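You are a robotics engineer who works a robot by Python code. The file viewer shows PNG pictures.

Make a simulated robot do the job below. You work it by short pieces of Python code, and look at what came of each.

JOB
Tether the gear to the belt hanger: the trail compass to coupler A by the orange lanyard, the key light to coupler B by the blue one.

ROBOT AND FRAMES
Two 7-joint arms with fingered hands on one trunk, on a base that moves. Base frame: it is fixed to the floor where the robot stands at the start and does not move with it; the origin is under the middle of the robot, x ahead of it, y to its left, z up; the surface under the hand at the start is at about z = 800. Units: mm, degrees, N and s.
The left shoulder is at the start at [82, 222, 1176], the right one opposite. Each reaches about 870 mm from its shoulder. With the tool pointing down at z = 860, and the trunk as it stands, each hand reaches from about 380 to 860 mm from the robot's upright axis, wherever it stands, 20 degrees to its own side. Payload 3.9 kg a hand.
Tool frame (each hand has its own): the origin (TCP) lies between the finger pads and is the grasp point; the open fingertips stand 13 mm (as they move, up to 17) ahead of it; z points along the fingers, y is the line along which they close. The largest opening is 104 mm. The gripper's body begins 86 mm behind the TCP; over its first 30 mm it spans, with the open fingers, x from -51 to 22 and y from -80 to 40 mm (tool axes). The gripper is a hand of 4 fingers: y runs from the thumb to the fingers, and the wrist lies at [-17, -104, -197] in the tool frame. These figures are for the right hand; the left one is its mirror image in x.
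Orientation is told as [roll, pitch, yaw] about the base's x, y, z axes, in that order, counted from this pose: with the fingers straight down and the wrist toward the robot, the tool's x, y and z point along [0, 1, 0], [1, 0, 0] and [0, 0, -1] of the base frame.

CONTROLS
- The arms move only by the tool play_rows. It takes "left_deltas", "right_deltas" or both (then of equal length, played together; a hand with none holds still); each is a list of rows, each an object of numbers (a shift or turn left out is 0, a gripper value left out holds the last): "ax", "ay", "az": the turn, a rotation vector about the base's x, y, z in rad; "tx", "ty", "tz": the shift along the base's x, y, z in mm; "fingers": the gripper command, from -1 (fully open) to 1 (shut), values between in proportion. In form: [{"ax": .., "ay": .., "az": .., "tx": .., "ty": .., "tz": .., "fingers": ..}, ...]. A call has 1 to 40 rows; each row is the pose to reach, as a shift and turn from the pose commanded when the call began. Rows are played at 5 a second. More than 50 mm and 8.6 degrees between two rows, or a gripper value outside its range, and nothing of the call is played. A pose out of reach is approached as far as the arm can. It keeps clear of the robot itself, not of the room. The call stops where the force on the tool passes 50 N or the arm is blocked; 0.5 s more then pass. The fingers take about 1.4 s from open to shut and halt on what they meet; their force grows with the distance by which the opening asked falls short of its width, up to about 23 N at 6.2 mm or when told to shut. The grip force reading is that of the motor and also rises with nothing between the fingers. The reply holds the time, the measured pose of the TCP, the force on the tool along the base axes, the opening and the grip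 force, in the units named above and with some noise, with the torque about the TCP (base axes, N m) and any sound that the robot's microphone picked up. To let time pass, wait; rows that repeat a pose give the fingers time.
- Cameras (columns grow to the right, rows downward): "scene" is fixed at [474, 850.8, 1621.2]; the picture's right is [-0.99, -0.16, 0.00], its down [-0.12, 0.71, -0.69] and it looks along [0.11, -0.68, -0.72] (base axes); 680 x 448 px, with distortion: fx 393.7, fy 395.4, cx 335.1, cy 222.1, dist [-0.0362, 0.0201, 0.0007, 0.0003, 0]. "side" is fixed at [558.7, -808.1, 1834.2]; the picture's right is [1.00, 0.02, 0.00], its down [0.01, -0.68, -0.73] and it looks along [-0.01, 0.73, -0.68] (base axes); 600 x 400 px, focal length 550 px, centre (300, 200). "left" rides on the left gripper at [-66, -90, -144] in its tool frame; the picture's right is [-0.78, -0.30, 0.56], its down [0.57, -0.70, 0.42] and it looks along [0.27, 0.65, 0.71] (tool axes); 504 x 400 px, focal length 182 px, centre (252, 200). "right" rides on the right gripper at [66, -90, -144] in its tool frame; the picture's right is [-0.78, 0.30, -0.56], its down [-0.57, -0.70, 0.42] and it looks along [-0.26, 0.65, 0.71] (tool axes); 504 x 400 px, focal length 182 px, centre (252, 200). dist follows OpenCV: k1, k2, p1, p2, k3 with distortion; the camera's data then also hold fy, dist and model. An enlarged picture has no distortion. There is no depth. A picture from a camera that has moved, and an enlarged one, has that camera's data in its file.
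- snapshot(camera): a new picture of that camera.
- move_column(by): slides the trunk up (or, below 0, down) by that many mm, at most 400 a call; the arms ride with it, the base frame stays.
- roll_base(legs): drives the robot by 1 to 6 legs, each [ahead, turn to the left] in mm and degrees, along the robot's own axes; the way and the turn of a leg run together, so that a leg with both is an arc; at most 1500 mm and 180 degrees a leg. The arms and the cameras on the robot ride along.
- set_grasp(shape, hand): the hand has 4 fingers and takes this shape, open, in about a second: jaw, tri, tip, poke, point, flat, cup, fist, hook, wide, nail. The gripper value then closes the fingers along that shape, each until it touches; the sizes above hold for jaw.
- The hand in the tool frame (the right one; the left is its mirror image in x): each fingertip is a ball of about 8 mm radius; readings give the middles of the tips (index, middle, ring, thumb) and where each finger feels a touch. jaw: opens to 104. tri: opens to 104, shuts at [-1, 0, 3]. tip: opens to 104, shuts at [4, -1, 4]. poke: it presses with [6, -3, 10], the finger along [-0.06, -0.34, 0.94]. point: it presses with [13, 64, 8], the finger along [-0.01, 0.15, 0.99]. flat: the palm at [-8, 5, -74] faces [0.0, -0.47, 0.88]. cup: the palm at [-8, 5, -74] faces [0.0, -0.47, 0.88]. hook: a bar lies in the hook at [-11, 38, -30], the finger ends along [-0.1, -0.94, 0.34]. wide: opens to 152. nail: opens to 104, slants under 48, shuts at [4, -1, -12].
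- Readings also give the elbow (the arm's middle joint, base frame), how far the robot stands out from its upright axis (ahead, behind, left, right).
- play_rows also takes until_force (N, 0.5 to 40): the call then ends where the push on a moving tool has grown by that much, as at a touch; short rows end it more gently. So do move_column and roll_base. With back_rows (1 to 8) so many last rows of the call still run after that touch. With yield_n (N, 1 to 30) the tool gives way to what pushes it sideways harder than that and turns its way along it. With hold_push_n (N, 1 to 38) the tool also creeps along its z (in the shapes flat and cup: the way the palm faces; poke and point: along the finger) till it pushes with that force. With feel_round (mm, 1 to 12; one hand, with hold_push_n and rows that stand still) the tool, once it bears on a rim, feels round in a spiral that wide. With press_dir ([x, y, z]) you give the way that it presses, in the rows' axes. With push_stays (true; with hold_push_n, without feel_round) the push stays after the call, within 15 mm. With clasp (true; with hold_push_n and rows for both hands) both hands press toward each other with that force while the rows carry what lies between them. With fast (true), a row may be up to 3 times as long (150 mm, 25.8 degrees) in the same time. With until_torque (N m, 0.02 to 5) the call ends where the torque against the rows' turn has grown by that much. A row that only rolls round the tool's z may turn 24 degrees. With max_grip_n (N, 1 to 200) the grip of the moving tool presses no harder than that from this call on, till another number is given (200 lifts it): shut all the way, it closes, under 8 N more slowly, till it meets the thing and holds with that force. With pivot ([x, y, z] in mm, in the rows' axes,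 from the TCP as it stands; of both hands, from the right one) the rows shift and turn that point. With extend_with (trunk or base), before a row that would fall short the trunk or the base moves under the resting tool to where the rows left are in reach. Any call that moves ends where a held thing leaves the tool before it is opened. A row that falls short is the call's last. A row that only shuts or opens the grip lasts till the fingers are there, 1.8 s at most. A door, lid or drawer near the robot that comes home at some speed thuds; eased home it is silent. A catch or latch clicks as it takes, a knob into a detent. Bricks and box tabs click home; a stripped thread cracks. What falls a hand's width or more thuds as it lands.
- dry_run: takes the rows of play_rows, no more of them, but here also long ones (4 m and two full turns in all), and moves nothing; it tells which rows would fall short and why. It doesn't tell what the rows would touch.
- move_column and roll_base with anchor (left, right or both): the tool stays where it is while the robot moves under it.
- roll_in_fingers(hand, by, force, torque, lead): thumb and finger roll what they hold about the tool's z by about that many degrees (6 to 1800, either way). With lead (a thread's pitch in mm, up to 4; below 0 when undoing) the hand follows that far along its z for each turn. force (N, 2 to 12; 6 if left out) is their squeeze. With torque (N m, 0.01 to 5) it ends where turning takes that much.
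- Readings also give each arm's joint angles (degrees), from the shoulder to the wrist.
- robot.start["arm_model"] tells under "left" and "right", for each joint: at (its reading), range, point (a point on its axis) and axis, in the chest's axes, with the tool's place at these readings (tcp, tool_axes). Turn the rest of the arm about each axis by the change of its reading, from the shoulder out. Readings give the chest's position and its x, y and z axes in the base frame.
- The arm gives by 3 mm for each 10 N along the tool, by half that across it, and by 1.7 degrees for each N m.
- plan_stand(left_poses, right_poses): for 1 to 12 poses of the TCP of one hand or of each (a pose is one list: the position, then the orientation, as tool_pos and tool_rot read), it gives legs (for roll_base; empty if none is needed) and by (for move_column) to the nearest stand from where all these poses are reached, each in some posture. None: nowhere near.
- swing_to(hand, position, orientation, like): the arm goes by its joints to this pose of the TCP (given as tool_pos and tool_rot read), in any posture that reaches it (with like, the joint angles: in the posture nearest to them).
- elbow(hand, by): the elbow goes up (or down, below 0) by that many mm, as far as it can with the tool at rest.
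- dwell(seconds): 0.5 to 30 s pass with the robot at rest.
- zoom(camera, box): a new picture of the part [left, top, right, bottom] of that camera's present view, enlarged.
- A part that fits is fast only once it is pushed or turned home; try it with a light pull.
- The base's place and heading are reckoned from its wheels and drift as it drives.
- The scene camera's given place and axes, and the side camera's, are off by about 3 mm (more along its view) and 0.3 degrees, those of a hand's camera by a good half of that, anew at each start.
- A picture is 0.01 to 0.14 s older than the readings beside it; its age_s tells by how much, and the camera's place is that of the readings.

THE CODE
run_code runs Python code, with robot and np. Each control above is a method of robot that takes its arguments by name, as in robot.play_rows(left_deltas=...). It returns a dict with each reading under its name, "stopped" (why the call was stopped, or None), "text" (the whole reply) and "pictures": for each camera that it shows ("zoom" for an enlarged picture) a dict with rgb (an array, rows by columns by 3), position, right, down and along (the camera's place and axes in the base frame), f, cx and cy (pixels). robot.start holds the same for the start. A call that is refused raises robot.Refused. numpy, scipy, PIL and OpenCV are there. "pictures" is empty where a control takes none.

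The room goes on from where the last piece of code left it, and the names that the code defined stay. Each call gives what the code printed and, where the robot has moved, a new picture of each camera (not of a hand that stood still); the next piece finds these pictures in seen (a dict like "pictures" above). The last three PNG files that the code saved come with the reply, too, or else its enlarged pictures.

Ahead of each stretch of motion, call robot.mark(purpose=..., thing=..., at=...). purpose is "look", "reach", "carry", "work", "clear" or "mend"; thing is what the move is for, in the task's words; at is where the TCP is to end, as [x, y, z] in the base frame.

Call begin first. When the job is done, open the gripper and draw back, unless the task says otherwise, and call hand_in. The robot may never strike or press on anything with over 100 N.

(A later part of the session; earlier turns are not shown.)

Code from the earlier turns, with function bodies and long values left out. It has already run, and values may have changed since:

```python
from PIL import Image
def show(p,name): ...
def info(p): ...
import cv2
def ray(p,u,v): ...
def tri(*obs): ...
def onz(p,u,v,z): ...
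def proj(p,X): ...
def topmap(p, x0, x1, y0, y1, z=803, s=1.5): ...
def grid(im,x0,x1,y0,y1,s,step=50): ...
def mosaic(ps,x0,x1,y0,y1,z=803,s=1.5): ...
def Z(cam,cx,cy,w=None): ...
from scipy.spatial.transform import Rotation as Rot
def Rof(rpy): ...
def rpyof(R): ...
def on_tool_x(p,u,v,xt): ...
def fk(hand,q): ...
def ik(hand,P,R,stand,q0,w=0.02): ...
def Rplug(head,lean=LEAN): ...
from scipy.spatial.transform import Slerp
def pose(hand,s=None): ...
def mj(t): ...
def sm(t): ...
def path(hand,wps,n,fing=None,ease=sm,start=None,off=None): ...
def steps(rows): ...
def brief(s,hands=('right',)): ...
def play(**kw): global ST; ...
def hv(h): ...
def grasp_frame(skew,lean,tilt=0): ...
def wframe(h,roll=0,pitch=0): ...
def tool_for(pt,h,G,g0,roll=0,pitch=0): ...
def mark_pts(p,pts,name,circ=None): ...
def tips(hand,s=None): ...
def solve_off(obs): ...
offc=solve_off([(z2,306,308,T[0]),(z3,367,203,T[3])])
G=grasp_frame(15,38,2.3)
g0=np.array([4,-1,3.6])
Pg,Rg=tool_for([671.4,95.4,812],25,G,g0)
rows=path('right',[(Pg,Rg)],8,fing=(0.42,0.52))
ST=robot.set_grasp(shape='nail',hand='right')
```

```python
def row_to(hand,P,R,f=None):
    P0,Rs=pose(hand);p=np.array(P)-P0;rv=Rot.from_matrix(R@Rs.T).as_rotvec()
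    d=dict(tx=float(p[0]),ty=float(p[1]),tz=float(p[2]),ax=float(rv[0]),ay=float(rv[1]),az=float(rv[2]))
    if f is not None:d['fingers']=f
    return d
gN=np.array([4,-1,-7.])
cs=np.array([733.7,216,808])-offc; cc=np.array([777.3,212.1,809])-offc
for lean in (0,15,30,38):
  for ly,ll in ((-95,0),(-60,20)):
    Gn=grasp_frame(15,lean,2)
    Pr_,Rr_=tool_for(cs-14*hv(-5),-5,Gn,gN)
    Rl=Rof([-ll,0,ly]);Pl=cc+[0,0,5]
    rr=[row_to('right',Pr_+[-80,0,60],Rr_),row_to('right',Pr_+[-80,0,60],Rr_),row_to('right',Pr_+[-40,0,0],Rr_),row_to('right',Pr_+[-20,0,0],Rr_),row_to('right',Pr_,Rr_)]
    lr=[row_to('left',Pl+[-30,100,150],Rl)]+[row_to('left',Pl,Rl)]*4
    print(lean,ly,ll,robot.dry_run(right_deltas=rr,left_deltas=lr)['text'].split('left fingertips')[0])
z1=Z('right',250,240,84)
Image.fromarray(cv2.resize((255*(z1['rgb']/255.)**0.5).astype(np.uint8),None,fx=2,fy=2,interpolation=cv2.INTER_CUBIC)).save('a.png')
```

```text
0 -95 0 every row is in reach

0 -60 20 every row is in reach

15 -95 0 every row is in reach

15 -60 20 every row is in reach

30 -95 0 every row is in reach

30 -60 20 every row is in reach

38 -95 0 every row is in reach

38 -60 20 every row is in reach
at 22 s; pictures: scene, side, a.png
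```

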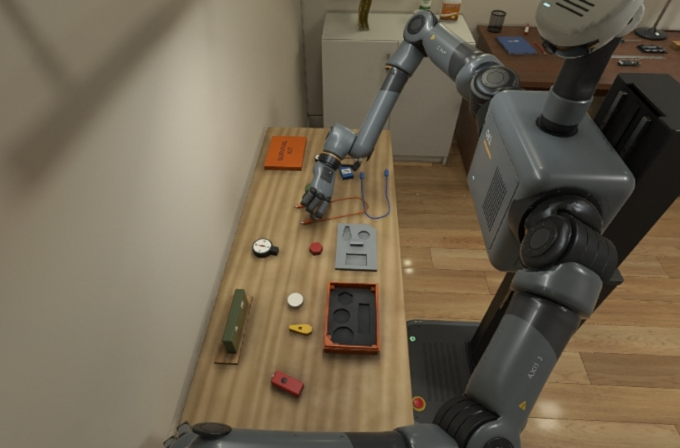

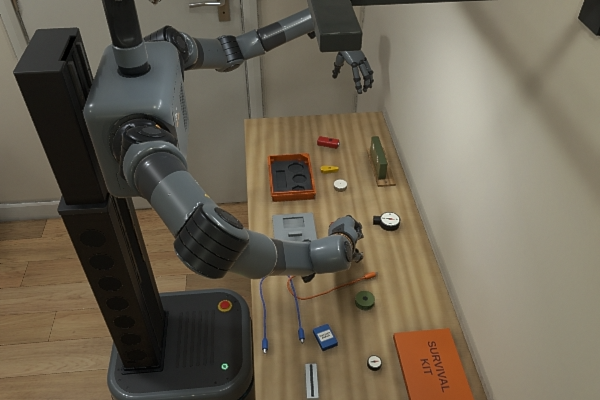

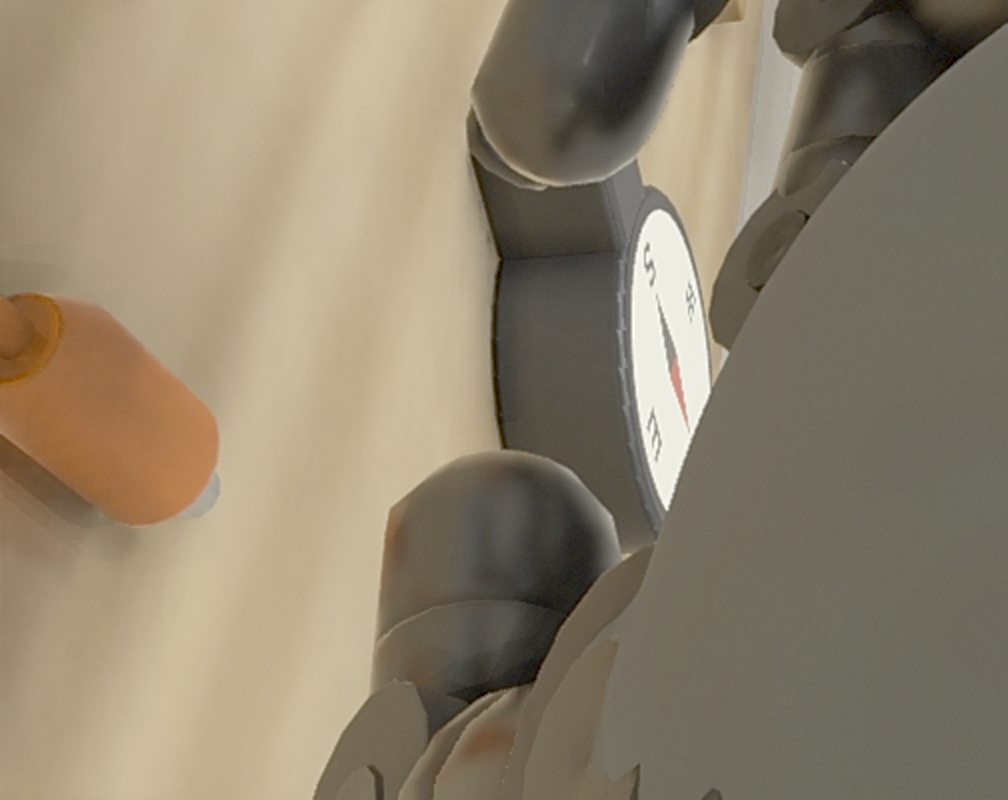

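```python
z2=Z('scene',312,212,50)
tp=onz(z2,173,378,805.5)-offc;bk=onz(z2,345,341,805.5)-offc;hd=np.degrees(np.arctan2(*(tp-bk)[1::-1]));print(tp,bk,hd)
Gn=grasp_frame(15,24,2);gN=np.array([4.1,-0.8,-12.5])
pin=tp-(9.7+13.5)*hv(25);pin[2]=814
Pg,Rg=tool_for(pin,25,Gn,gN);print(pin,Pg,rpyof(Rg))
rows=path('right',[(Pg,Rg)],8)
for k in range(1,9):
    q=dict(rows[7]);q['tz']-=k*1.0;rows.append(q)
robot.mark(purpose='reach',thing='orange lanyard',at=[float(Pg[0]),float(Pg[1]),float(Pg[2]-4)])
play(right_deltas=rows,until_force=2.5);brief(ST);print(tips('right'))
z1=Z('right',250,240,84);z2=Z('scene',310,220,50)
```

```text
[691.8 105.5 806.4] [658.4  89.  806.4] 26.226999813760767
[670.8  95.7 814. ] [678.8  99.6 804.3] [-22.8  -7.8 102. ]
t 25.7 stopped: stopped in row 15 (right hand): the force on the tool changed by as much as was asked; the commanded pose now lies on the row's line, as far along as the tool got
right pos [680.3, 99.7, 801.1] rot [-23.0, -8.1, 102.2] F [0.5, -0.5, 0.7] M [-0.02, 0.02, -0.02] gap 24.8 grip 0.0
   tips [[8.9, 19.2, -12.0], [-11.1, -3.4, -46.4], [-30.4, -7.0, -54.5], [0.4, -21.0, -13.0]] q [86.5, 71.2, -131.8, 106.7, 33.7, 21.5, 5.6] elbow [462.1, -191.8, 1225.4]
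  > right_touch: [-, -, -, [4.9, -22.9, -4.8]]
  > right joints allow a turn about the tool's z of: [20.0, -250.0]
  > stopped in row 15 (right hand): the force on the tool changed by as much as was asked; the commanded pose now lies on the row's line, as far along as the tool got
[[663.9 114.5 811.3]
 [674.7  88.3 847.2]
 [690.1  85.8 861.5]
 [679.7  76.6 809.8]]
at 26 s; pictures: scene, right, side, 073_zoom.png, 075_zoom.png, 076_zoom.png
```

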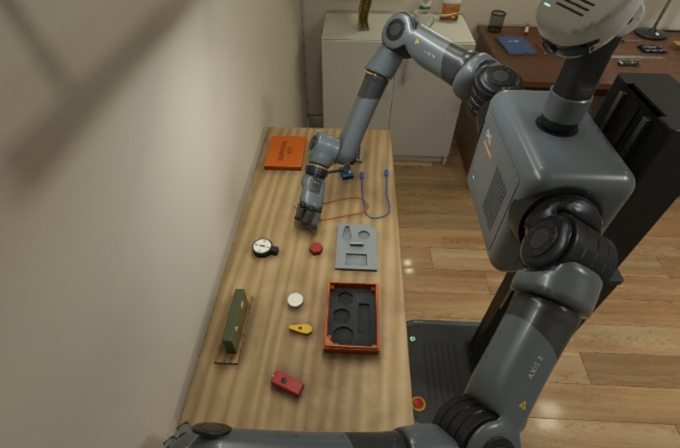

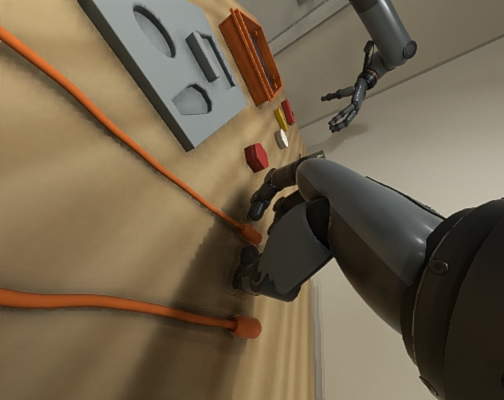

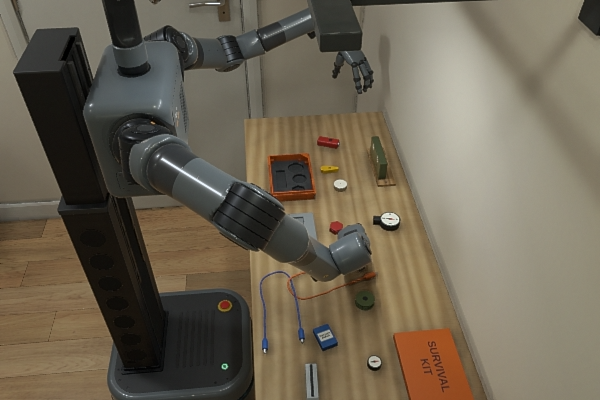

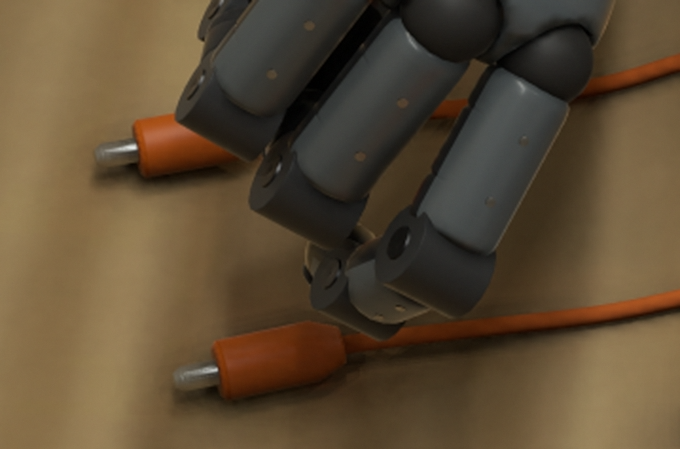

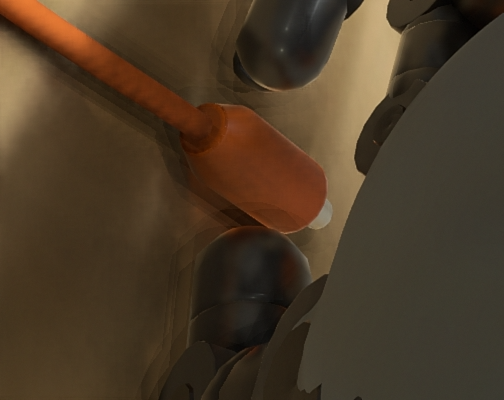

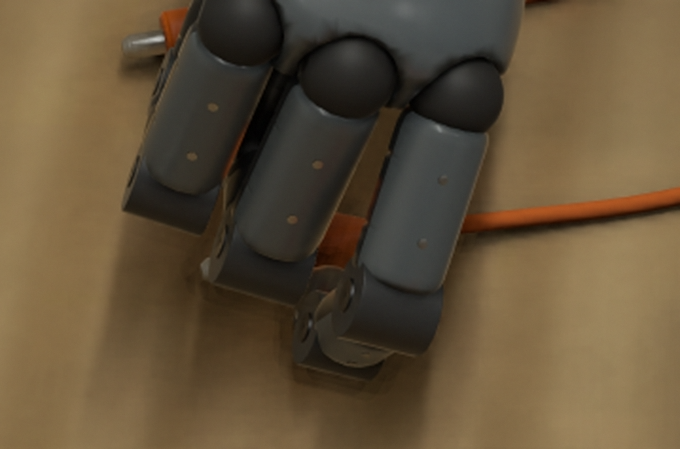

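```python
a=hv(25);rv=-np.radians(1.5)*a;d=-1.2*a
base=dict(tx=d[0],ty=d[1],tz=-0.5,ax=rv[0],ay=rv[1],az=0.0)
base={k:float(v) for k,v in base.items()}
rows=[dict(base),dict(base),dict(base),dict(base,fingers=1),dict(base,fingers=1),dict(base,fingers=1)]
play(right_deltas=rows,hold_push_n=3,press_dir=[0,0,-1],max_grip_n=5);brief(ST);print(tips('right'))
z1=Z('right',250,240,84);z2=Z('scene',310,220,50)
```

```text
t 28.2 stopped: None
right pos [677.0, 98.6, 799.5] rot [-22.9, -6.9, 102.2] F [0.2, 1.4, 4.0] M [-0.01, 0.02, 0.02] gap 8.2 grip 5.0
   tips [[8.2, 9.2, -12.5], [-10.5, -3.5, -53.1], [-29.9, -8.1, -61.1], [0.3, -14.6, -13.9]] q [86.9, 71.1, -132.1, 107.3, 33.3, 20.0, 5.8] elbow [460.8, -193.2, 1230.2]
  > right_touch: [[8.0, 2.5, -7.9], -, -, [3.0, -8.9, -10.7]]
  > right joints allow a turn about the tool's z of: [10.0, -250.0]
[[663.1 103.9 808.9]
 [668.3  86.7 851.7]
 [684.1  83.6 866. ]
 [674.8  81.7 810.3]]
at 28 s; pictures: scene, right, side, 079_zoom.png, 080_zoom.png
```

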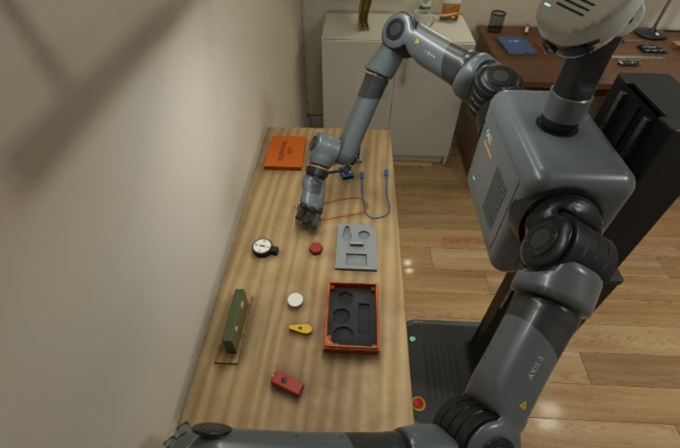

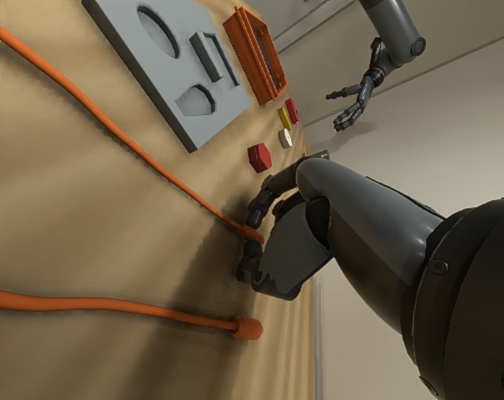

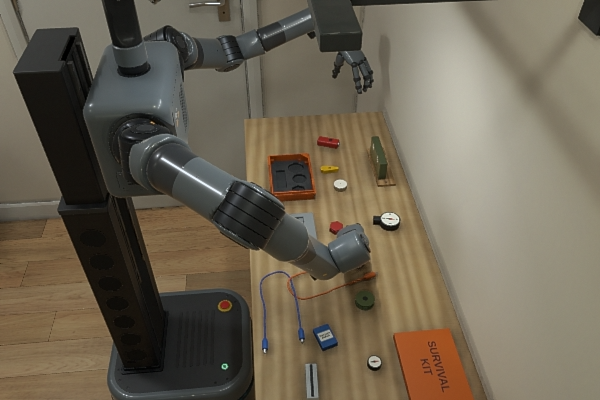

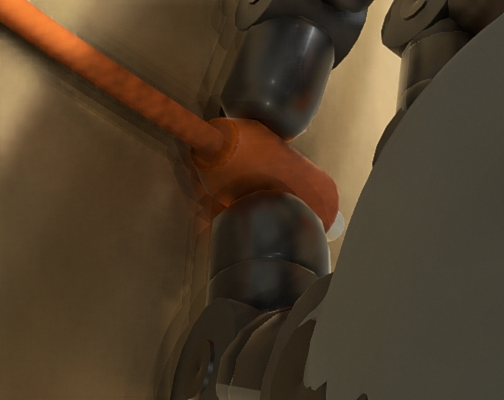

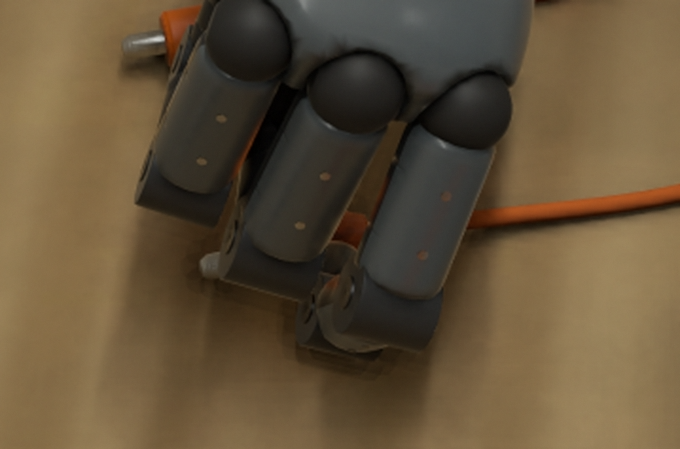

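```python
robot.mark(purpose='carry',thing='orange lanyard',at=[665,92,860])
rows=[dict(tz=z,tx=x,ty=0.45*x) for z,x in ((4,0),(12,0),(22,-1),(34,-3),(46,-6),(56,-9),(60,-11))]
play(right_deltas=rows);brief(ST);print(tips('right'))
z1=Z('right',250,240,84);z2=Z('scene',312,208,50);z3=Z('side',352,250,60)
```

```text
t 30.0 stopped: None
right pos [667.5, 93.1, 858.3] rot [-23.1, -6.7, 102.1] F [-0.7, 0.0, 0.8] M [0.01, -0.02, 0.03] gap 7.4 grip 3.1
   tips [[8.2, 9.2, -12.5], [-10.5, -3.5, -53.1], [-30.1, -6.0, -60.5], [0.0, -16.0, -12.9]] q [97.1, 78.9, -137.1, 113.6, 20.1, 20.7, 19.5] elbow [430.2, -211.6, 1262.9]
  > right_touch: [[6.9, 3.6, -9.7], -, -, [2.8, -8.8, -10.9]]
  > right joints allow a turn about the tool's z of: [20.0, -250.0]
[[653.6  98.5 867.6]
 [658.6  81.3 910.5]
 [674.3  80.4 924.6]
 [666.2  75.1 868.2]]
at 30 s; pictures: scene, right, side, 083_zoom.png, 084_zoom.png, 085_zoom.png
```

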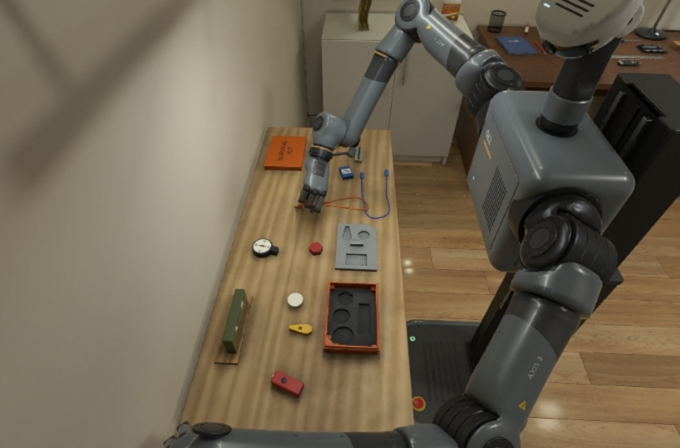

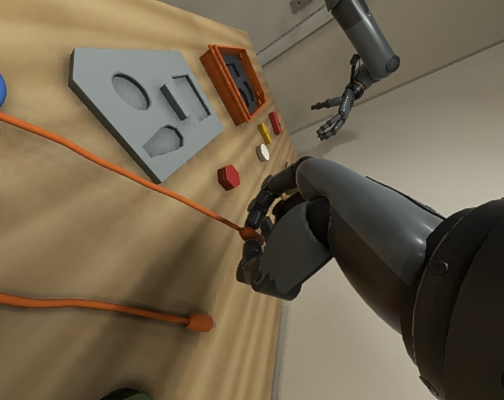

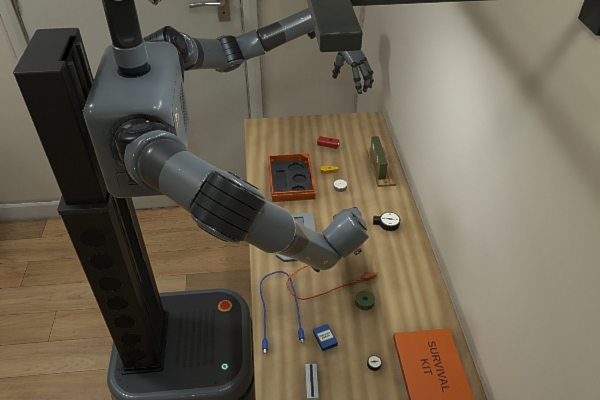

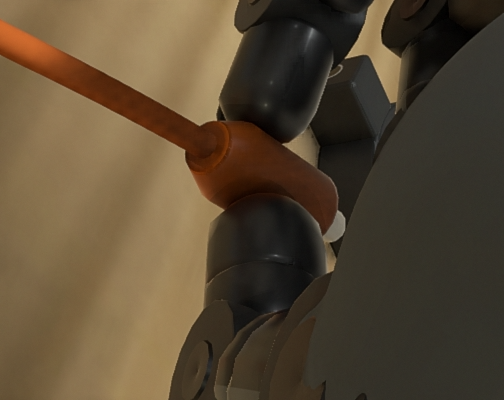

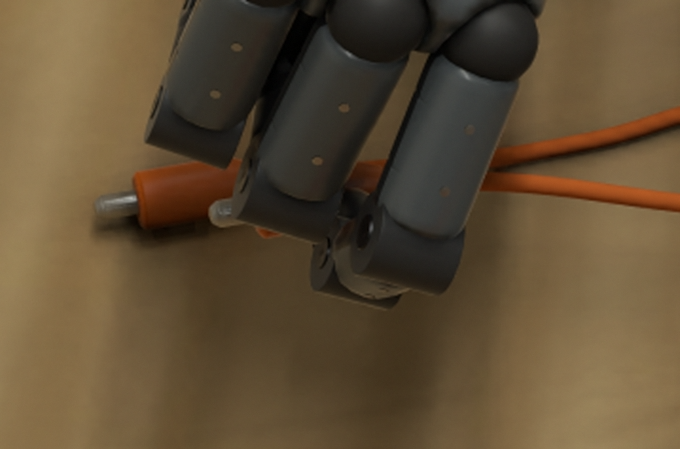

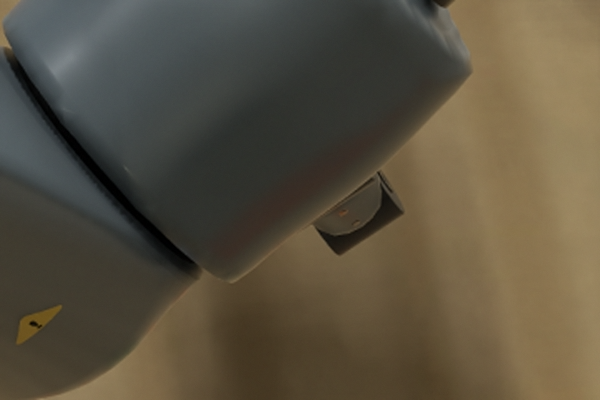

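```python
Gn=grasp_frame(17,24,1);gN=np.array([4.1,-3.2,-10.0])
P0,Rn=pose('right');print((Rn@Gn).round(2),P0+Rn@gN)
w1=[tool_for([605,50,935],22,Gn,gN,0,8),tool_for([545,5,1010],18,Gn,gN,0,18),tool_for([530,-10,1090],15,Gn,gN,0,25)]
w2=[tool_for([530,-10,1180],15,Gn,gN,0,30),tool_for([540,0,1270],15,Gn,gN,0,30)]
rr=path('right',w1+w2,36);print(steps(rr))
print(robot.dry_run(right_deltas=rr)['text'])
q=np.array(ST['right_joint angles']);stand=(136.7,210.5,6.4,1172)
for P,R in w1+w2:
    q,e,el=ik('right',P,R,stand,q,w=0.5);print(round(e,1),q.round(0),el.round(0),(P+R@[-17,-104,-197]).round(0))
```

```text
[[ 0.9 -0.5 -0. ]
 [ 0.5  0.9  0. ]
 [ 0.  -0.   1. ]] [660.8  87.5 865.5]
(np.float64(21.2), np.float64(2.0))
every row is in reach
right fingertips at the last pose, as now bent (base frame): [[534.0, 13.0, 1271.0], [516.0, -11.0, 1307.0], [522.0, -18.0, 1325.0], [541.0, -13.0, 1271.0]]
0.1 [  86.  107. -123.  129.   -6.   19.   33.] [ 308. -272. 1259.] [ 546.  -88. 1087.]
0.2 [  83.  137. -120.  144.  -14.   29.   30.] [ 156. -259. 1267.] [ 453. -136. 1141.]
22.5 [  89.  147. -112.  144.  -17.   37.   41.] [ 113. -243. 1255.] [ 417. -150. 1204.]
32.0 [ 106.  147. -104.  139.  -26.   44.   66.] [ 123. -254. 1219.] [ 407. -152. 1281.]
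0.1 [113. 146. -92. 135. -27.  50.  82.] [ 135. -260. 1212.] [ 417. -142. 1371.]
at 30 s; pictures: scene, side
```

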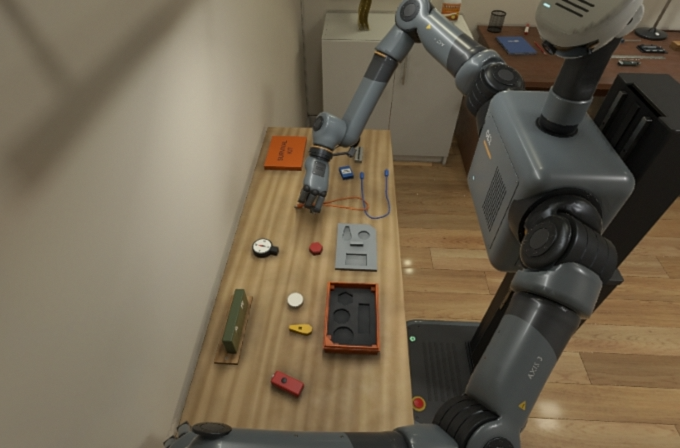

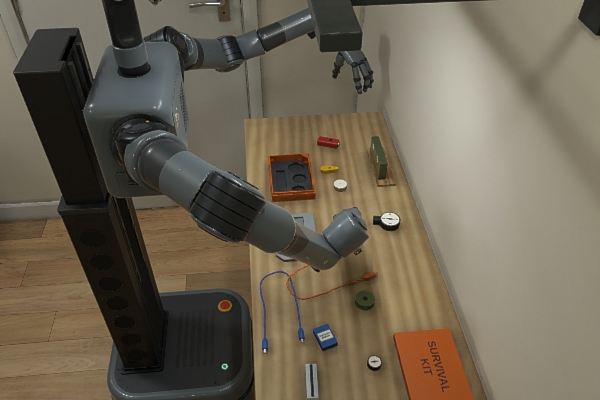

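```python
w1=[tool_for([620,48,940],26,Gn,gN,0,6),tool_for([575,-10,1020],25,Gn,gN,0,12),tool_for([563,-30,1110],25,Gn,gN,0,15)]
rr=path('right',w1,18);print(steps(rr))
for q in rr:q['fingers']=1
robot.mark(purpose='carry',thing='orange lanyard',at=[565,-20,1270])
play(right_deltas=rr,max_grip_n=9);brief(ST)
z1=Z('right',250,240,84);z2=Z('scene',350,195,110);z3=Z('side',315,295,130)
```

```text
(np.float64(27.0), np.float64(1.5))
t 33.9 stopped: None
right pos [570.8, -23.0, 1105.2] rot [-37.4, -11.4, 101.9] F [-0.4, 0.9, -0.2] M [0.0, -0.04, -0.01] gap 6.4 grip 4.8
   tips [[8.1, 7.6, -11.8], [-10.2, -2.1, -55.0], [-30.0, -5.0, -62.3], [-0.5, -14.2, -13.9]] q [93.3, 137.4, -105.5, 130.2, -21.7, 52.8, 55.4] elbow [162.8, -265.8, 1259.9]
  > right_touch: [[6.5, 2.9, -8.6], -, -, [1.7, -9.7, -10.0]]
  > right joints allow a turn about the tool's z of: [20.0, -170.0]
at 34 s; pictures: scene, right, side, 090_zoom.png, 091_zoom.png, 092_zoom.png
```

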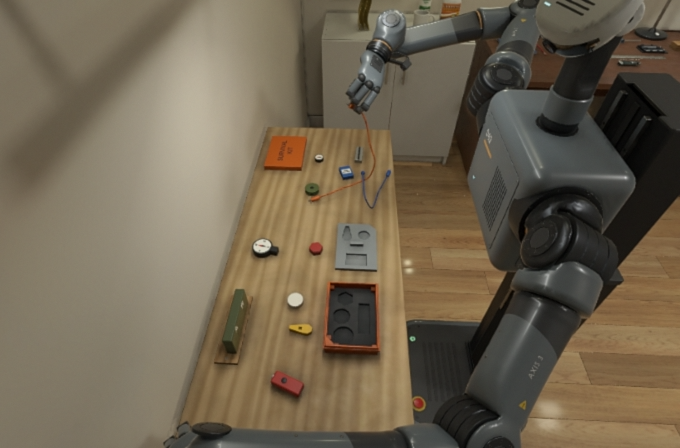

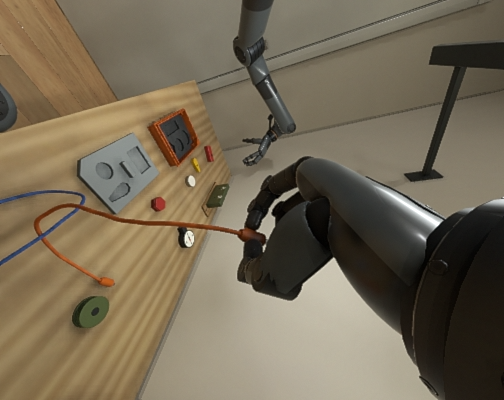

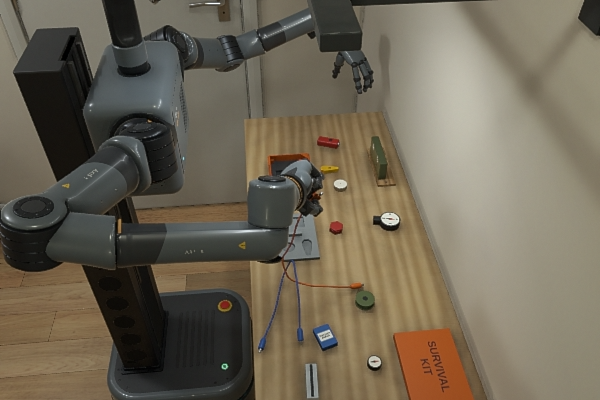

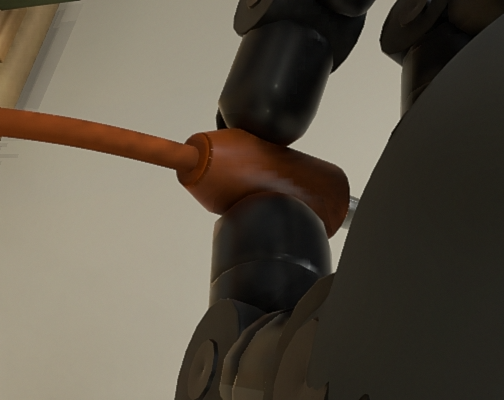

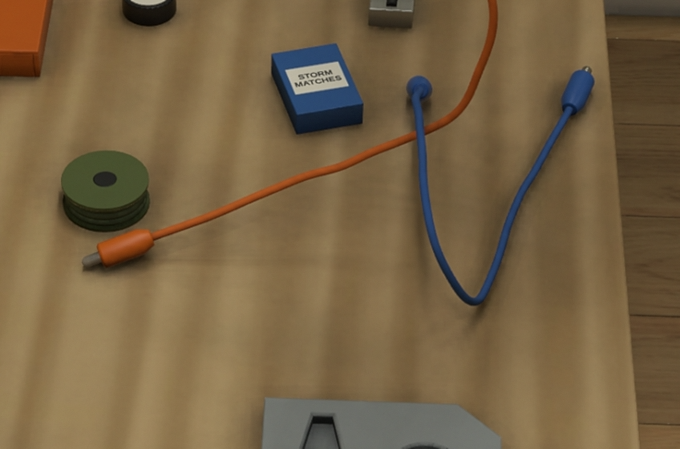

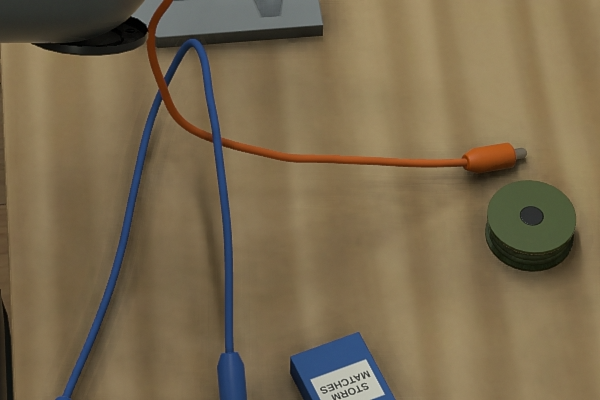

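```python
def onwall(p,u,v,off=np.zeros(3)):
    o,d=ray(p,u,v);o=o+off;n=hv(6.4);t=(np.array([897,0,0])-o)@n/(d@n);return o+t*d
pr=seen['right'];sd=seen['side'];sc=seen['scene']
print('plate (right cam)',onwall(pr,424,176,offc),' plate (side)',onwall(sd,592,15))
pl=onwall(pr,424,176,offc)
for uv in [(461,62),(432,56),(503,55)]: print(uv,onz({**pr,'position':pr['position']+offc},*uv,pl[2]))
print('crossing',tri((z2,419,133),(z3,216,141)))
print('blue bend',tri((z2,476,302),(z3,193,43)))
print('O2 tip',tri((z2,83,263),(z3,526,153)),'O2 back',tri((z2,152,238),(z3,466,162)))
print('b2 back',tri((z2,417,97),(z3,229,353)),'b1 back',tri((z2,570,109),(z3,65,397)))
print('spool',tri((z2,104,178),(z3,531,215)))
z4=Z('side',290,320,130)
```

```text
plate (right cam) [ 840.7  501.8 1561.8]  plate (side) [ 912.8 -141.1 1534.3]
(461, 62) [ 521.7  466.1 1561.8]
(432, 56) [ 497.7  580.  1561.8]
(503, 55) [ 519.2  364.8 1561.8]
crossing (array([538.7, -40.7, 868.3]), array([0.3, 0.3]))
blue bend (array([513.2,  43.2, 841.8]), array([11.6, 11.6]))
O2 tip (array([695.9,   6.4, 802.7]), array([0.1, 0.1])) O2 back (array([663.9,  -7.2, 811.9]), array([0., 0.]))
b2 back (array([ 546.9, -127.2,  819.2]), array([0.7, 0.7])) b1 back (array([ 469.3, -144.8,  807.4]), array([0.5, 0.5]))
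spool (array([694.5, -42.4, 815.9]), array([0.6, 0.6]))
at 35 s; pictures: 094_zoom.png
```

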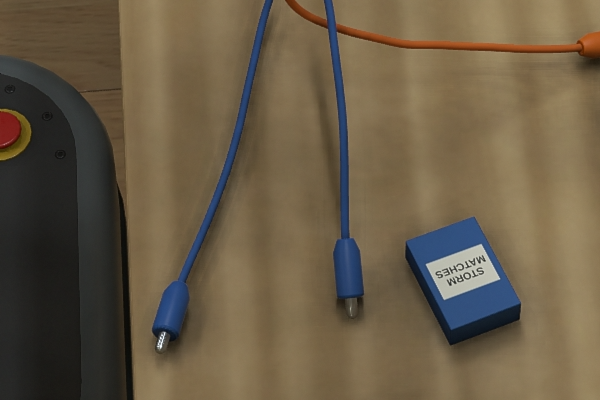

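```python
w2=[tool_for([552,-25,1170],22,Gn,gN,0,22),tool_for([545,-15,1225],20,Gn,gN,0,28)]
rr=path('right',w2,14);print(steps(rr))
play(right_deltas=rr);brief(ST)
z1=Z('right',250,240,84);z2=Z('scene',350,185,120);z3=Z('side',310,295,150)
```

```text
(np.float64(13.3), np.float64(1.6))
t 38.1 stopped: None
right pos [556.4, -8.3, 1221.7] rot [-50.5, -13.4, 100.5] F [-0.7, 0.1, -0.4] M [0.0, -0.05, -0.01] gap 6.4 grip 4.2
   tips [[8.1, 7.6, -11.8], [-10.2, -2.1, -55.0], [-30.0, -5.0, -62.3], [-0.5, -14.2, -13.9]] q [116.9, 146.2, -104.2, 132.8, -28.5, 55.0, 72.5] elbow [138.6, -259.5, 1194.1]
  > right_touch: [[5.6, 3.2, -9.3], -, -, [1.9, -9.3, -10.0]]
  > right joints allow a turn about the tool's z of: [0.0, -180.0]
at 38 s; pictures: scene, right, side, 096_zoom.png, 097_zoom.png, 098_zoom.png
```

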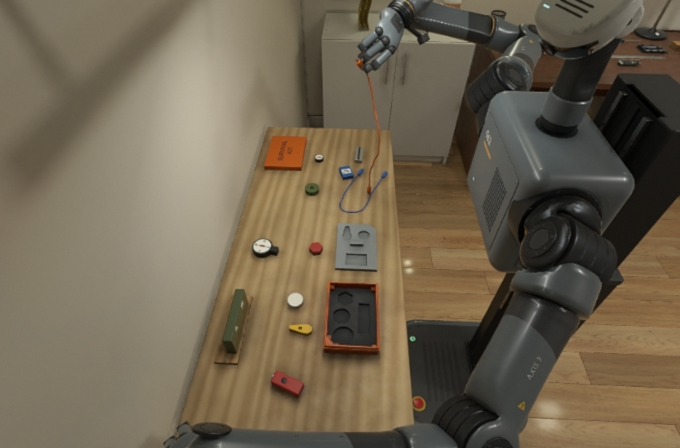

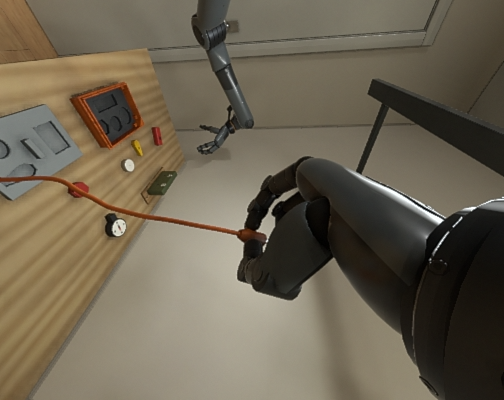

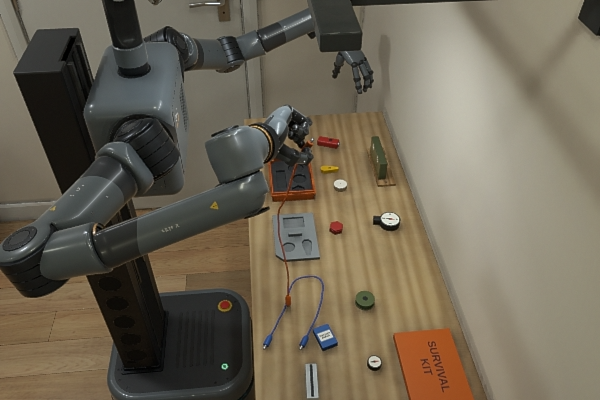

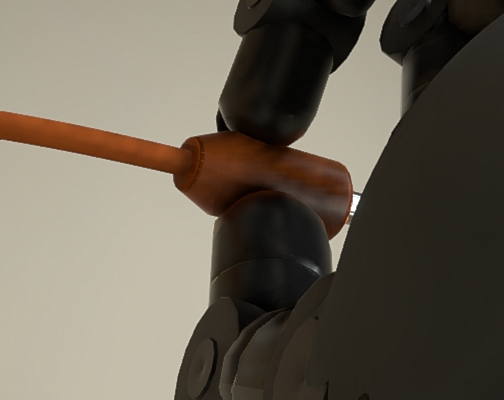

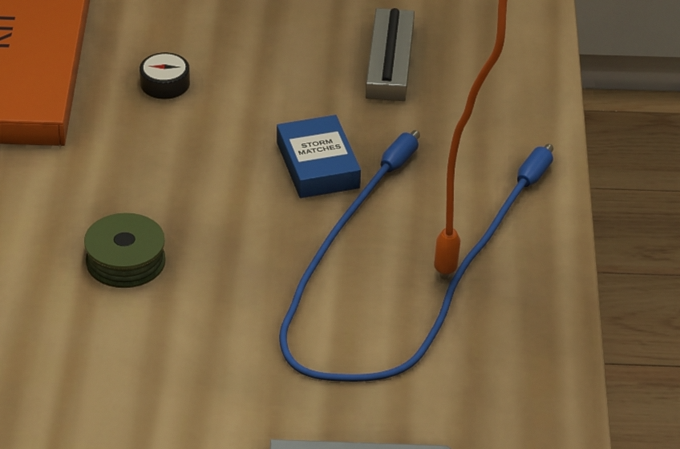

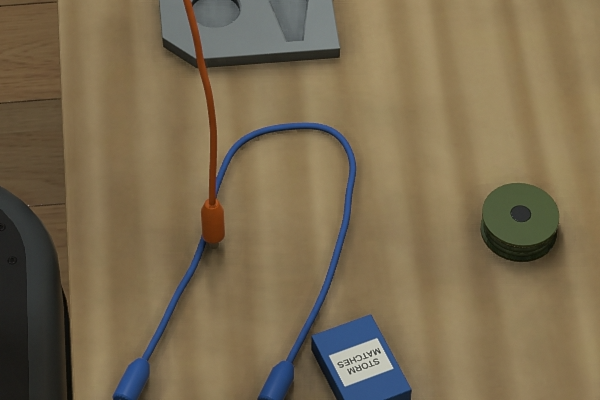

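```python
print('O2 back',tri((z2,449,232),(z3,212,203)),'front',tri((z2,446,268),(z3,213,236)))
P0,Rn=pose('right');print('pinch',P0+Rn@gN+offc)
za=Z('scene',362,62,45);zb=Z('side',305,142,45)
zc=Z('side',288,302,40)
pr=seen['right']
for uv in [(373,82),(369,95),(503,135),(503,157)]: print(uv,onz(pr,*uv,1550))
```

```text
O2 back (array([519. , -53.6, 835.8]), array([0.1, 0.1])) front (array([519.1, -55.7, 808. ]), array([0., 0.]))
pinch [ 555.5  -16.3 1223.2]
(373, 82) [ 471.8  548.3 1550. ]
(369, 95) [ 506.2  550.4 1550. ]
(503, 135) [ 510.5  141.9 1550. ]
(503, 157) [ 534.2  124.6 1550. ]
at 38 s; pictures: 100_zoom.png, 101_zoom.png, 102_zoom.png
```

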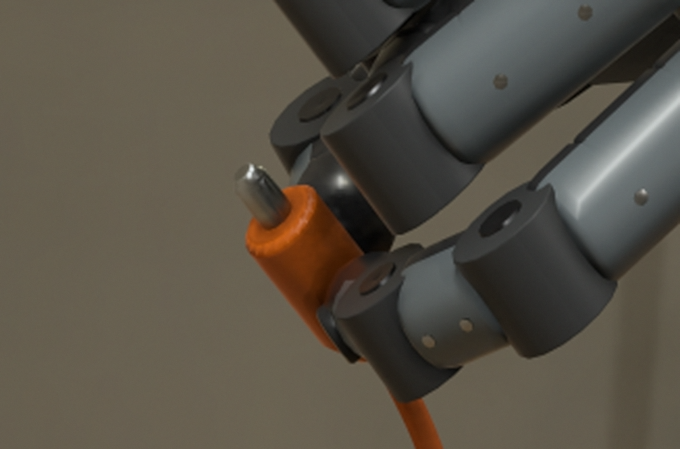

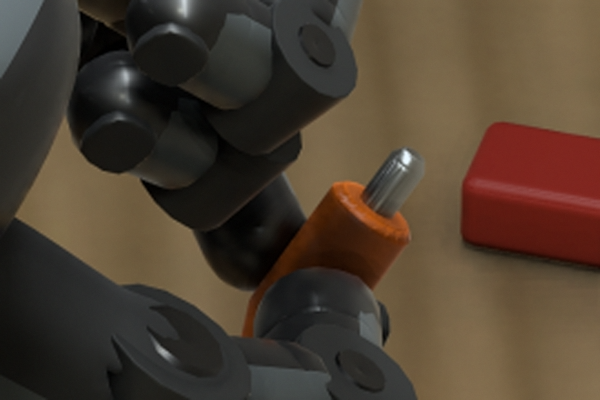

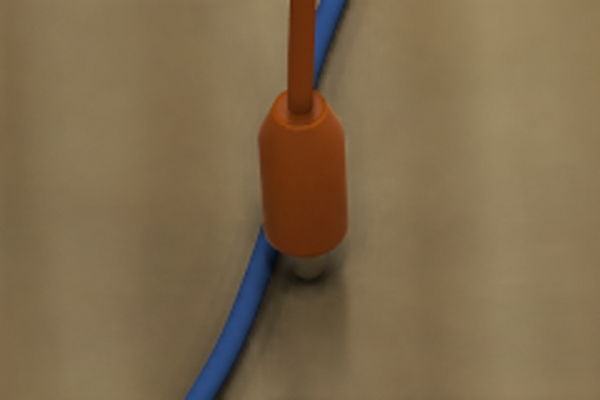

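```python
t_,e1=tri((za,246,169),(zb,409,154));f_,e2=tri((za,275,220),(zb,372,212));print(t_,e1,f_,e2)
P0,Rn=pose('right');ax=(t_-f_)/np.linalg.norm(t_-f_);print('axis world',ax.round(2),'tool',(Rn.T@ax).round(2),'tip tool',Rn.T@(t_-offc-P0),'front tool',Rn.T@(f_-offc-P0))
def grasp_frame_L(skew,lean,tilt=0):
    Gr=grasp_frame(skew,lean,tilt);M=np.diag([-1,1,1.])
    return np.c_[M@Gr[:,0],-M@Gr[:,1],M@Gr[:,2]]
GL=grasp_frame_L(15,42,2.3);gL=np.array([-4,-1,3.6]);print(np.linalg.det(GL))
def hang_frame(uh):
    a=np.array([0,0,-1.]);u=hv(uh);return np.c_[a,np.cross(u,a),u]
UH=125
RLg=hang_frame(UH)@GL.T;print(rpyof(RLg))
hp=np.array([665,300,890.])
wr=[tool_for([556,10,1275],15,Gn,gN,0,28),tool_for(hp+[45,15,402],-10,Gn,gN,0,28)]
rr=path('right',wr,34,ease=mj)
Ppre=hp+75*hv(UH)-RLg@gL
Rm=Slerp([0,1],Rot.from_matrix([pose('left')[1],RLg]))(0.55).as_matrix()
lr=path('left',[([630,550,945],Rm),(Ppre,RLg)],34,fing=(-1,0.1),ease=mj);print(steps(rr),steps(lr))
print(robot.dry_run(right_deltas=rr,left_deltas=lr)['text'])
q=np.array(ST['left_joint angles'])
PA,RA=tool_for(np.array([750.6,474,834.4])-offc-14*hv(6.4),6.4,GL,gL)
for P,R in [(Ppre,RLg),(hp,RLg),(PA,RA)]:
    q,e,el=ik('left',P,R,stand,q,w=0.5);print(round(e,1),q.round(0),el.round(0),(P+R@[17,-104,-197]).round(0))
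```

```text
[ 569.4  -10.8 1241.7] [0.7 0.7] [ 564.8  -12.9 1233.4] [0.9 0.9]
axis world [0.5 0.2 0.8] tool [-0.9  0.3 -0.1] tip tool [-18.6   3.8  -9.7] front tool [-9.5  0.8 -8.6]
1.0000000000000004
[-47.3   9.6  46.8]
(np.float64(22.3), np.float64(1.6)) (np.float64(20.8), np.float64(5.8))
every row is in reach
left fingertips at the last pose, as now bent (base frame): [[667.0, 403.0, 887.0], [655.0, 412.0, 870.0], [639.0, 423.0, 855.0], [579.0, 323.0, 899.0]]
right fingertips at the last pose, as now bent (base frame): [[708.0, 326.0, 1294.0], [681.0, 315.0, 1332.0], [685.0, 305.0, 1350.0], [704.0, 302.0, 1295.0]]
0.2 [-17.  -6. -26. 131. -16. -67.  73.] [131. 391. 890.] [ 448.  413. 1026.]
0.0 [ -4.  -2. -33. 119. -21. -69.  90.] [188. 417. 882.] [ 495.  347. 1027.]
0.1 [ 27.  66. -52.  92. -47.  15.  62.] [ 273.  697. 1067.] [580. 572. 977.]
at 38 s; pictures: scene, side
```

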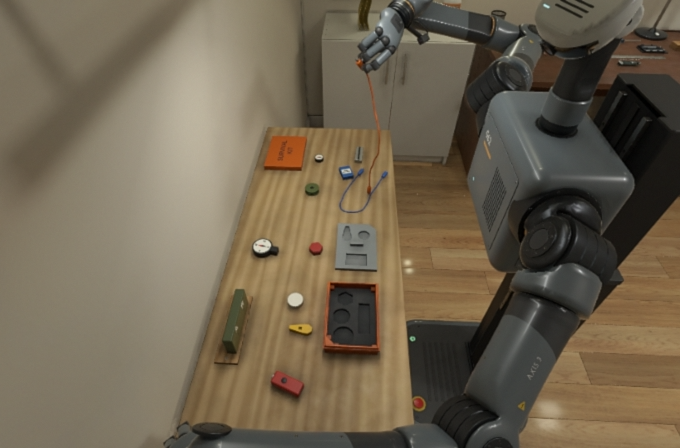

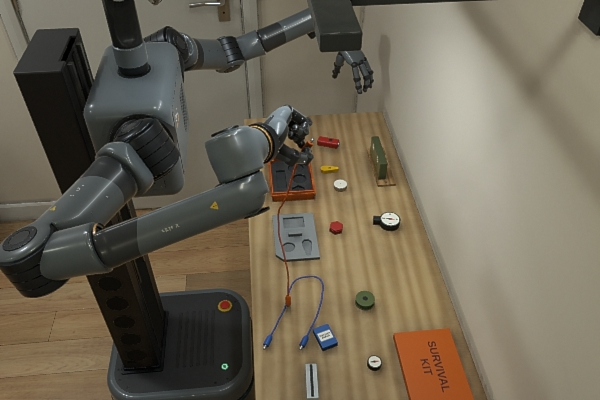

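```python
robot.mark(purpose='carry',thing='orange lanyard',at=[float(v) for v in wr[-1][0]])
ST=robot.set_grasp(shape='tip',hand='left')
play(right_deltas=rr,left_deltas=lr);brief(ST,('right','left'))
```

```text
t 50.9 stopped: None
right pos [720.4, 314.1, 1289.2] rot [-50.9, -14.1, 70.0] F [0.4, -0.1, -1.0] M [-0.02, 0.02, -0.02] gap 4.6 grip 3.8
   tips [[7.8, 6.7, -11.8], [-10.5, -3.0, -55.4], [-29.8, -6.0, -61.7], [1.1, -13.9, -13.3]] q [87.8, 43.7, -37.0, 100.0, -130.7, 77.6, 172.5] elbow [529.3, -69.7, 1242.4]
left pos [619.9, 366.9, 890.5] rot [-47.2, 9.6, 47.0] F [0.0, 0.7, -0.2] M [0.0, -0.01, 0.01] gap 46.5 grip 0.2
   tips [[-9.8, 29.3, 4.9], [11.7, -2.4, -45.3], [30.0, -7.0, -54.2], [0.0, -32.3, 3.5]] q [-11.7, 13.2, -29.5, 131.8, -11.7, -67.8, 91.1] elbow [139.1, 488.6, 890.7]
  > right_touch: [[5.4, 2.9, -9.2], -, -, [3.4, -9.2, -9.1]]
  > left joints allow a turn about the tool's z of: [360.0, -40.0]
  > right joints allow a turn about the tool's z of: [10.0, -160.0]
at 51 s; pictures: scene, right, left, side
```

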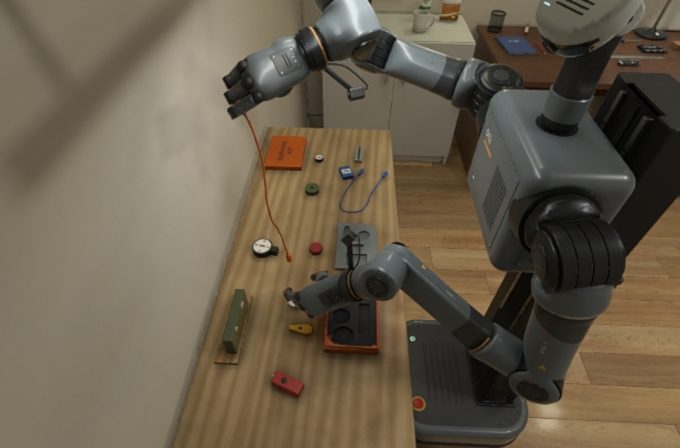

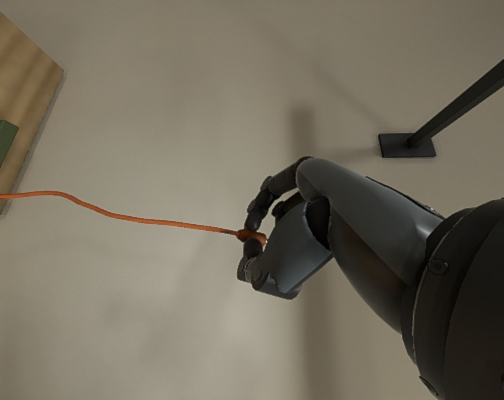

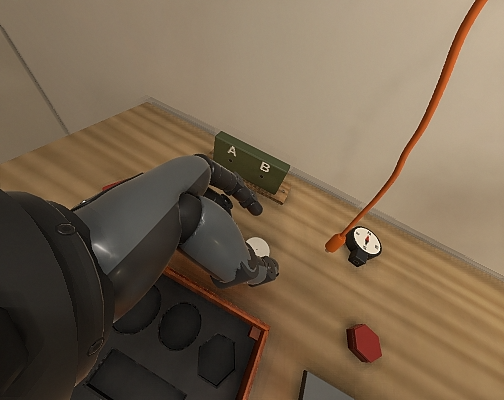

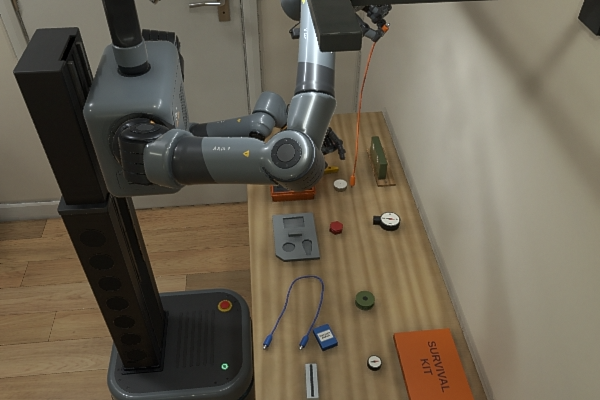

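```python
z1=Z('right',250,240,84)
z2=Z('scene',288,257,45);z3=Z('side',352,182,40);z4=Z('left',335,243,60)
def sheet(ps,name,h=400,gam=0.8):
    ims=[cv2.resize(p['rgb'],(int(p['rgb'].shape[1]*1),int(p['rgb'].shape[0]*1))) for p in ps]
    H=max(i.shape[0] for i in ims);ims=[np.pad(i,((0,H-i.shape[0]),(0,0),(0,0))) for i in ims]
    Image.fromarray((255*(np.hstack(ims)/255.)**gam).astype(np.uint8)).save(name)
sheet([z1,z4],'a.png');Image.fromarray(z2['rgb']).save('b.png');Image.fromarray(z3['rgb']).save('c.png')
```

```text
at 53 s; pictures: a.png, b.png, c.png
```

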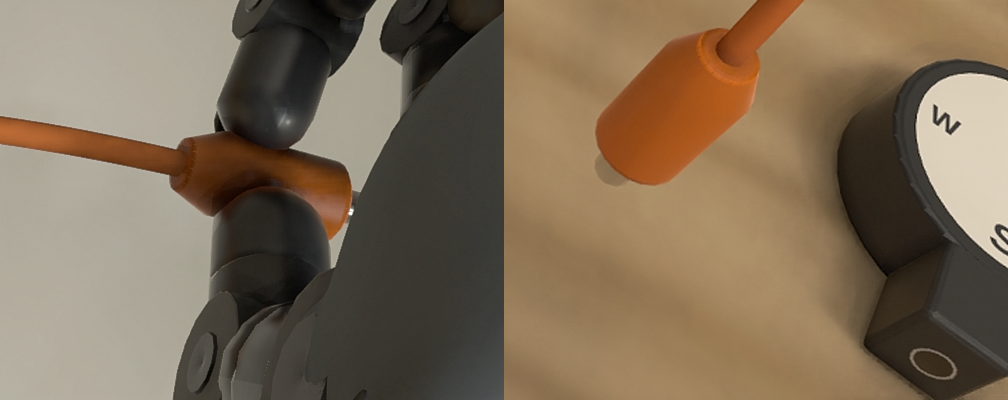

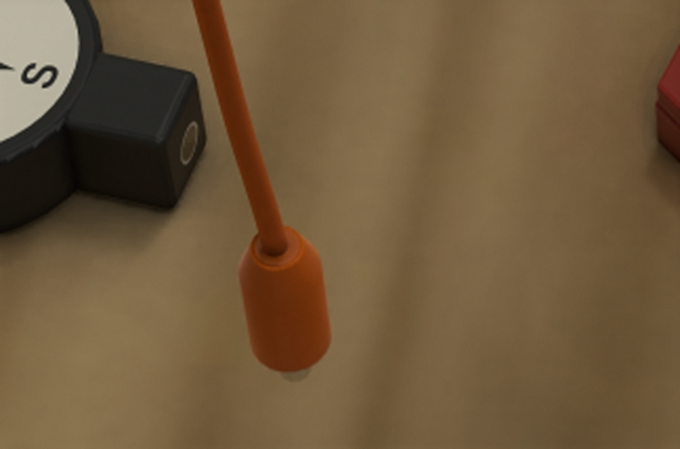

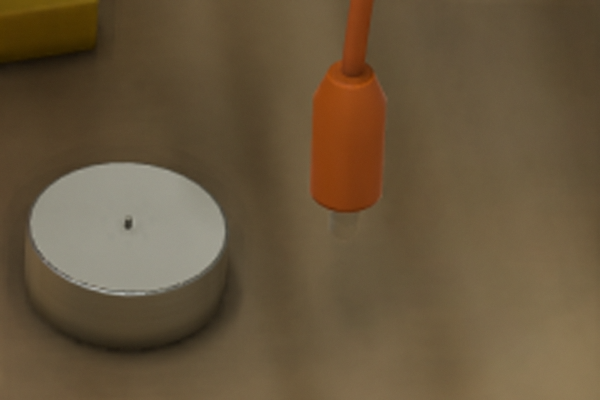

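```python
b_,e1=tri((z2,277,247),(z3,353,73));t_,e2=tri((z2,295,366),(z3,344,224));print(b_,e1,t_,e2,np.linalg.norm(t_-b_))
axh=(t_-b_)/np.linalg.norm(t_-b_);print(axh.round(3))
def omask(p):
    im=p['rgb'].astype(float);return (im[...,0]>1.7*im[...,1])&(im[...,0]>70)&(im[...,0]>2.5*im[...,2])
for k in range(3):
    q=Z('side',352,182,40);m=omask(q);m[:110]=0;ys,xs=np.nonzero(m);
    q2=Z('left',335,243,60);m2=omask(q2);m2[:90]=0;y2,x2=np.nonzero(m2)
    print(xs.mean().round(1),ys.max(),x2.mean().round(1),y2.mean().round(1))
# left arm offset: where the left camera sees it
for X,uv in ((b_,(224,55)),(t_,(109,167))):
    o,d=ray(z4,*uv);Y=X-offc;print('left ray miss',o+d*((Y-o)@d)-Y)
TL=tips('left');print(TL)
z5=Z('scene',305,288,60);z6=Z('left',262,240,100)
mark_pts(z5,[],'a.png',[(TL[0]+offc,8),(TL[3]+offc,8)]);mark_pts(z6,[],'b.png',[(TL[0],8),(TL[3],8)])
z7=Z('side',335,155,50);mark_pts(z7,[],'c.png',[(TL[0]+offc,8),(TL[3]+offc,8)])
```

```text
[686.5 302.6 895.8] [0.2 0.2] [687.2 300.4 862.4] [0.3 0.3] 33.45976270763252
[ 0.  -0.1 -1. ]
346.8 211 160.7 129.0
346.8 211 160.7 129.0
346.8 211 160.8 129.0
left ray miss [ 1.2 -1.7  1.8]
left ray miss [ 1.5 -1.9  1.8]
[[647.5 381.5 889.4]
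 [590.7 396.  912.8]
 [572.9 404.7 906.3]
 [599.8 341.6 893.5]]
at 53 s; pictures: a.png, b.png, c.png
```

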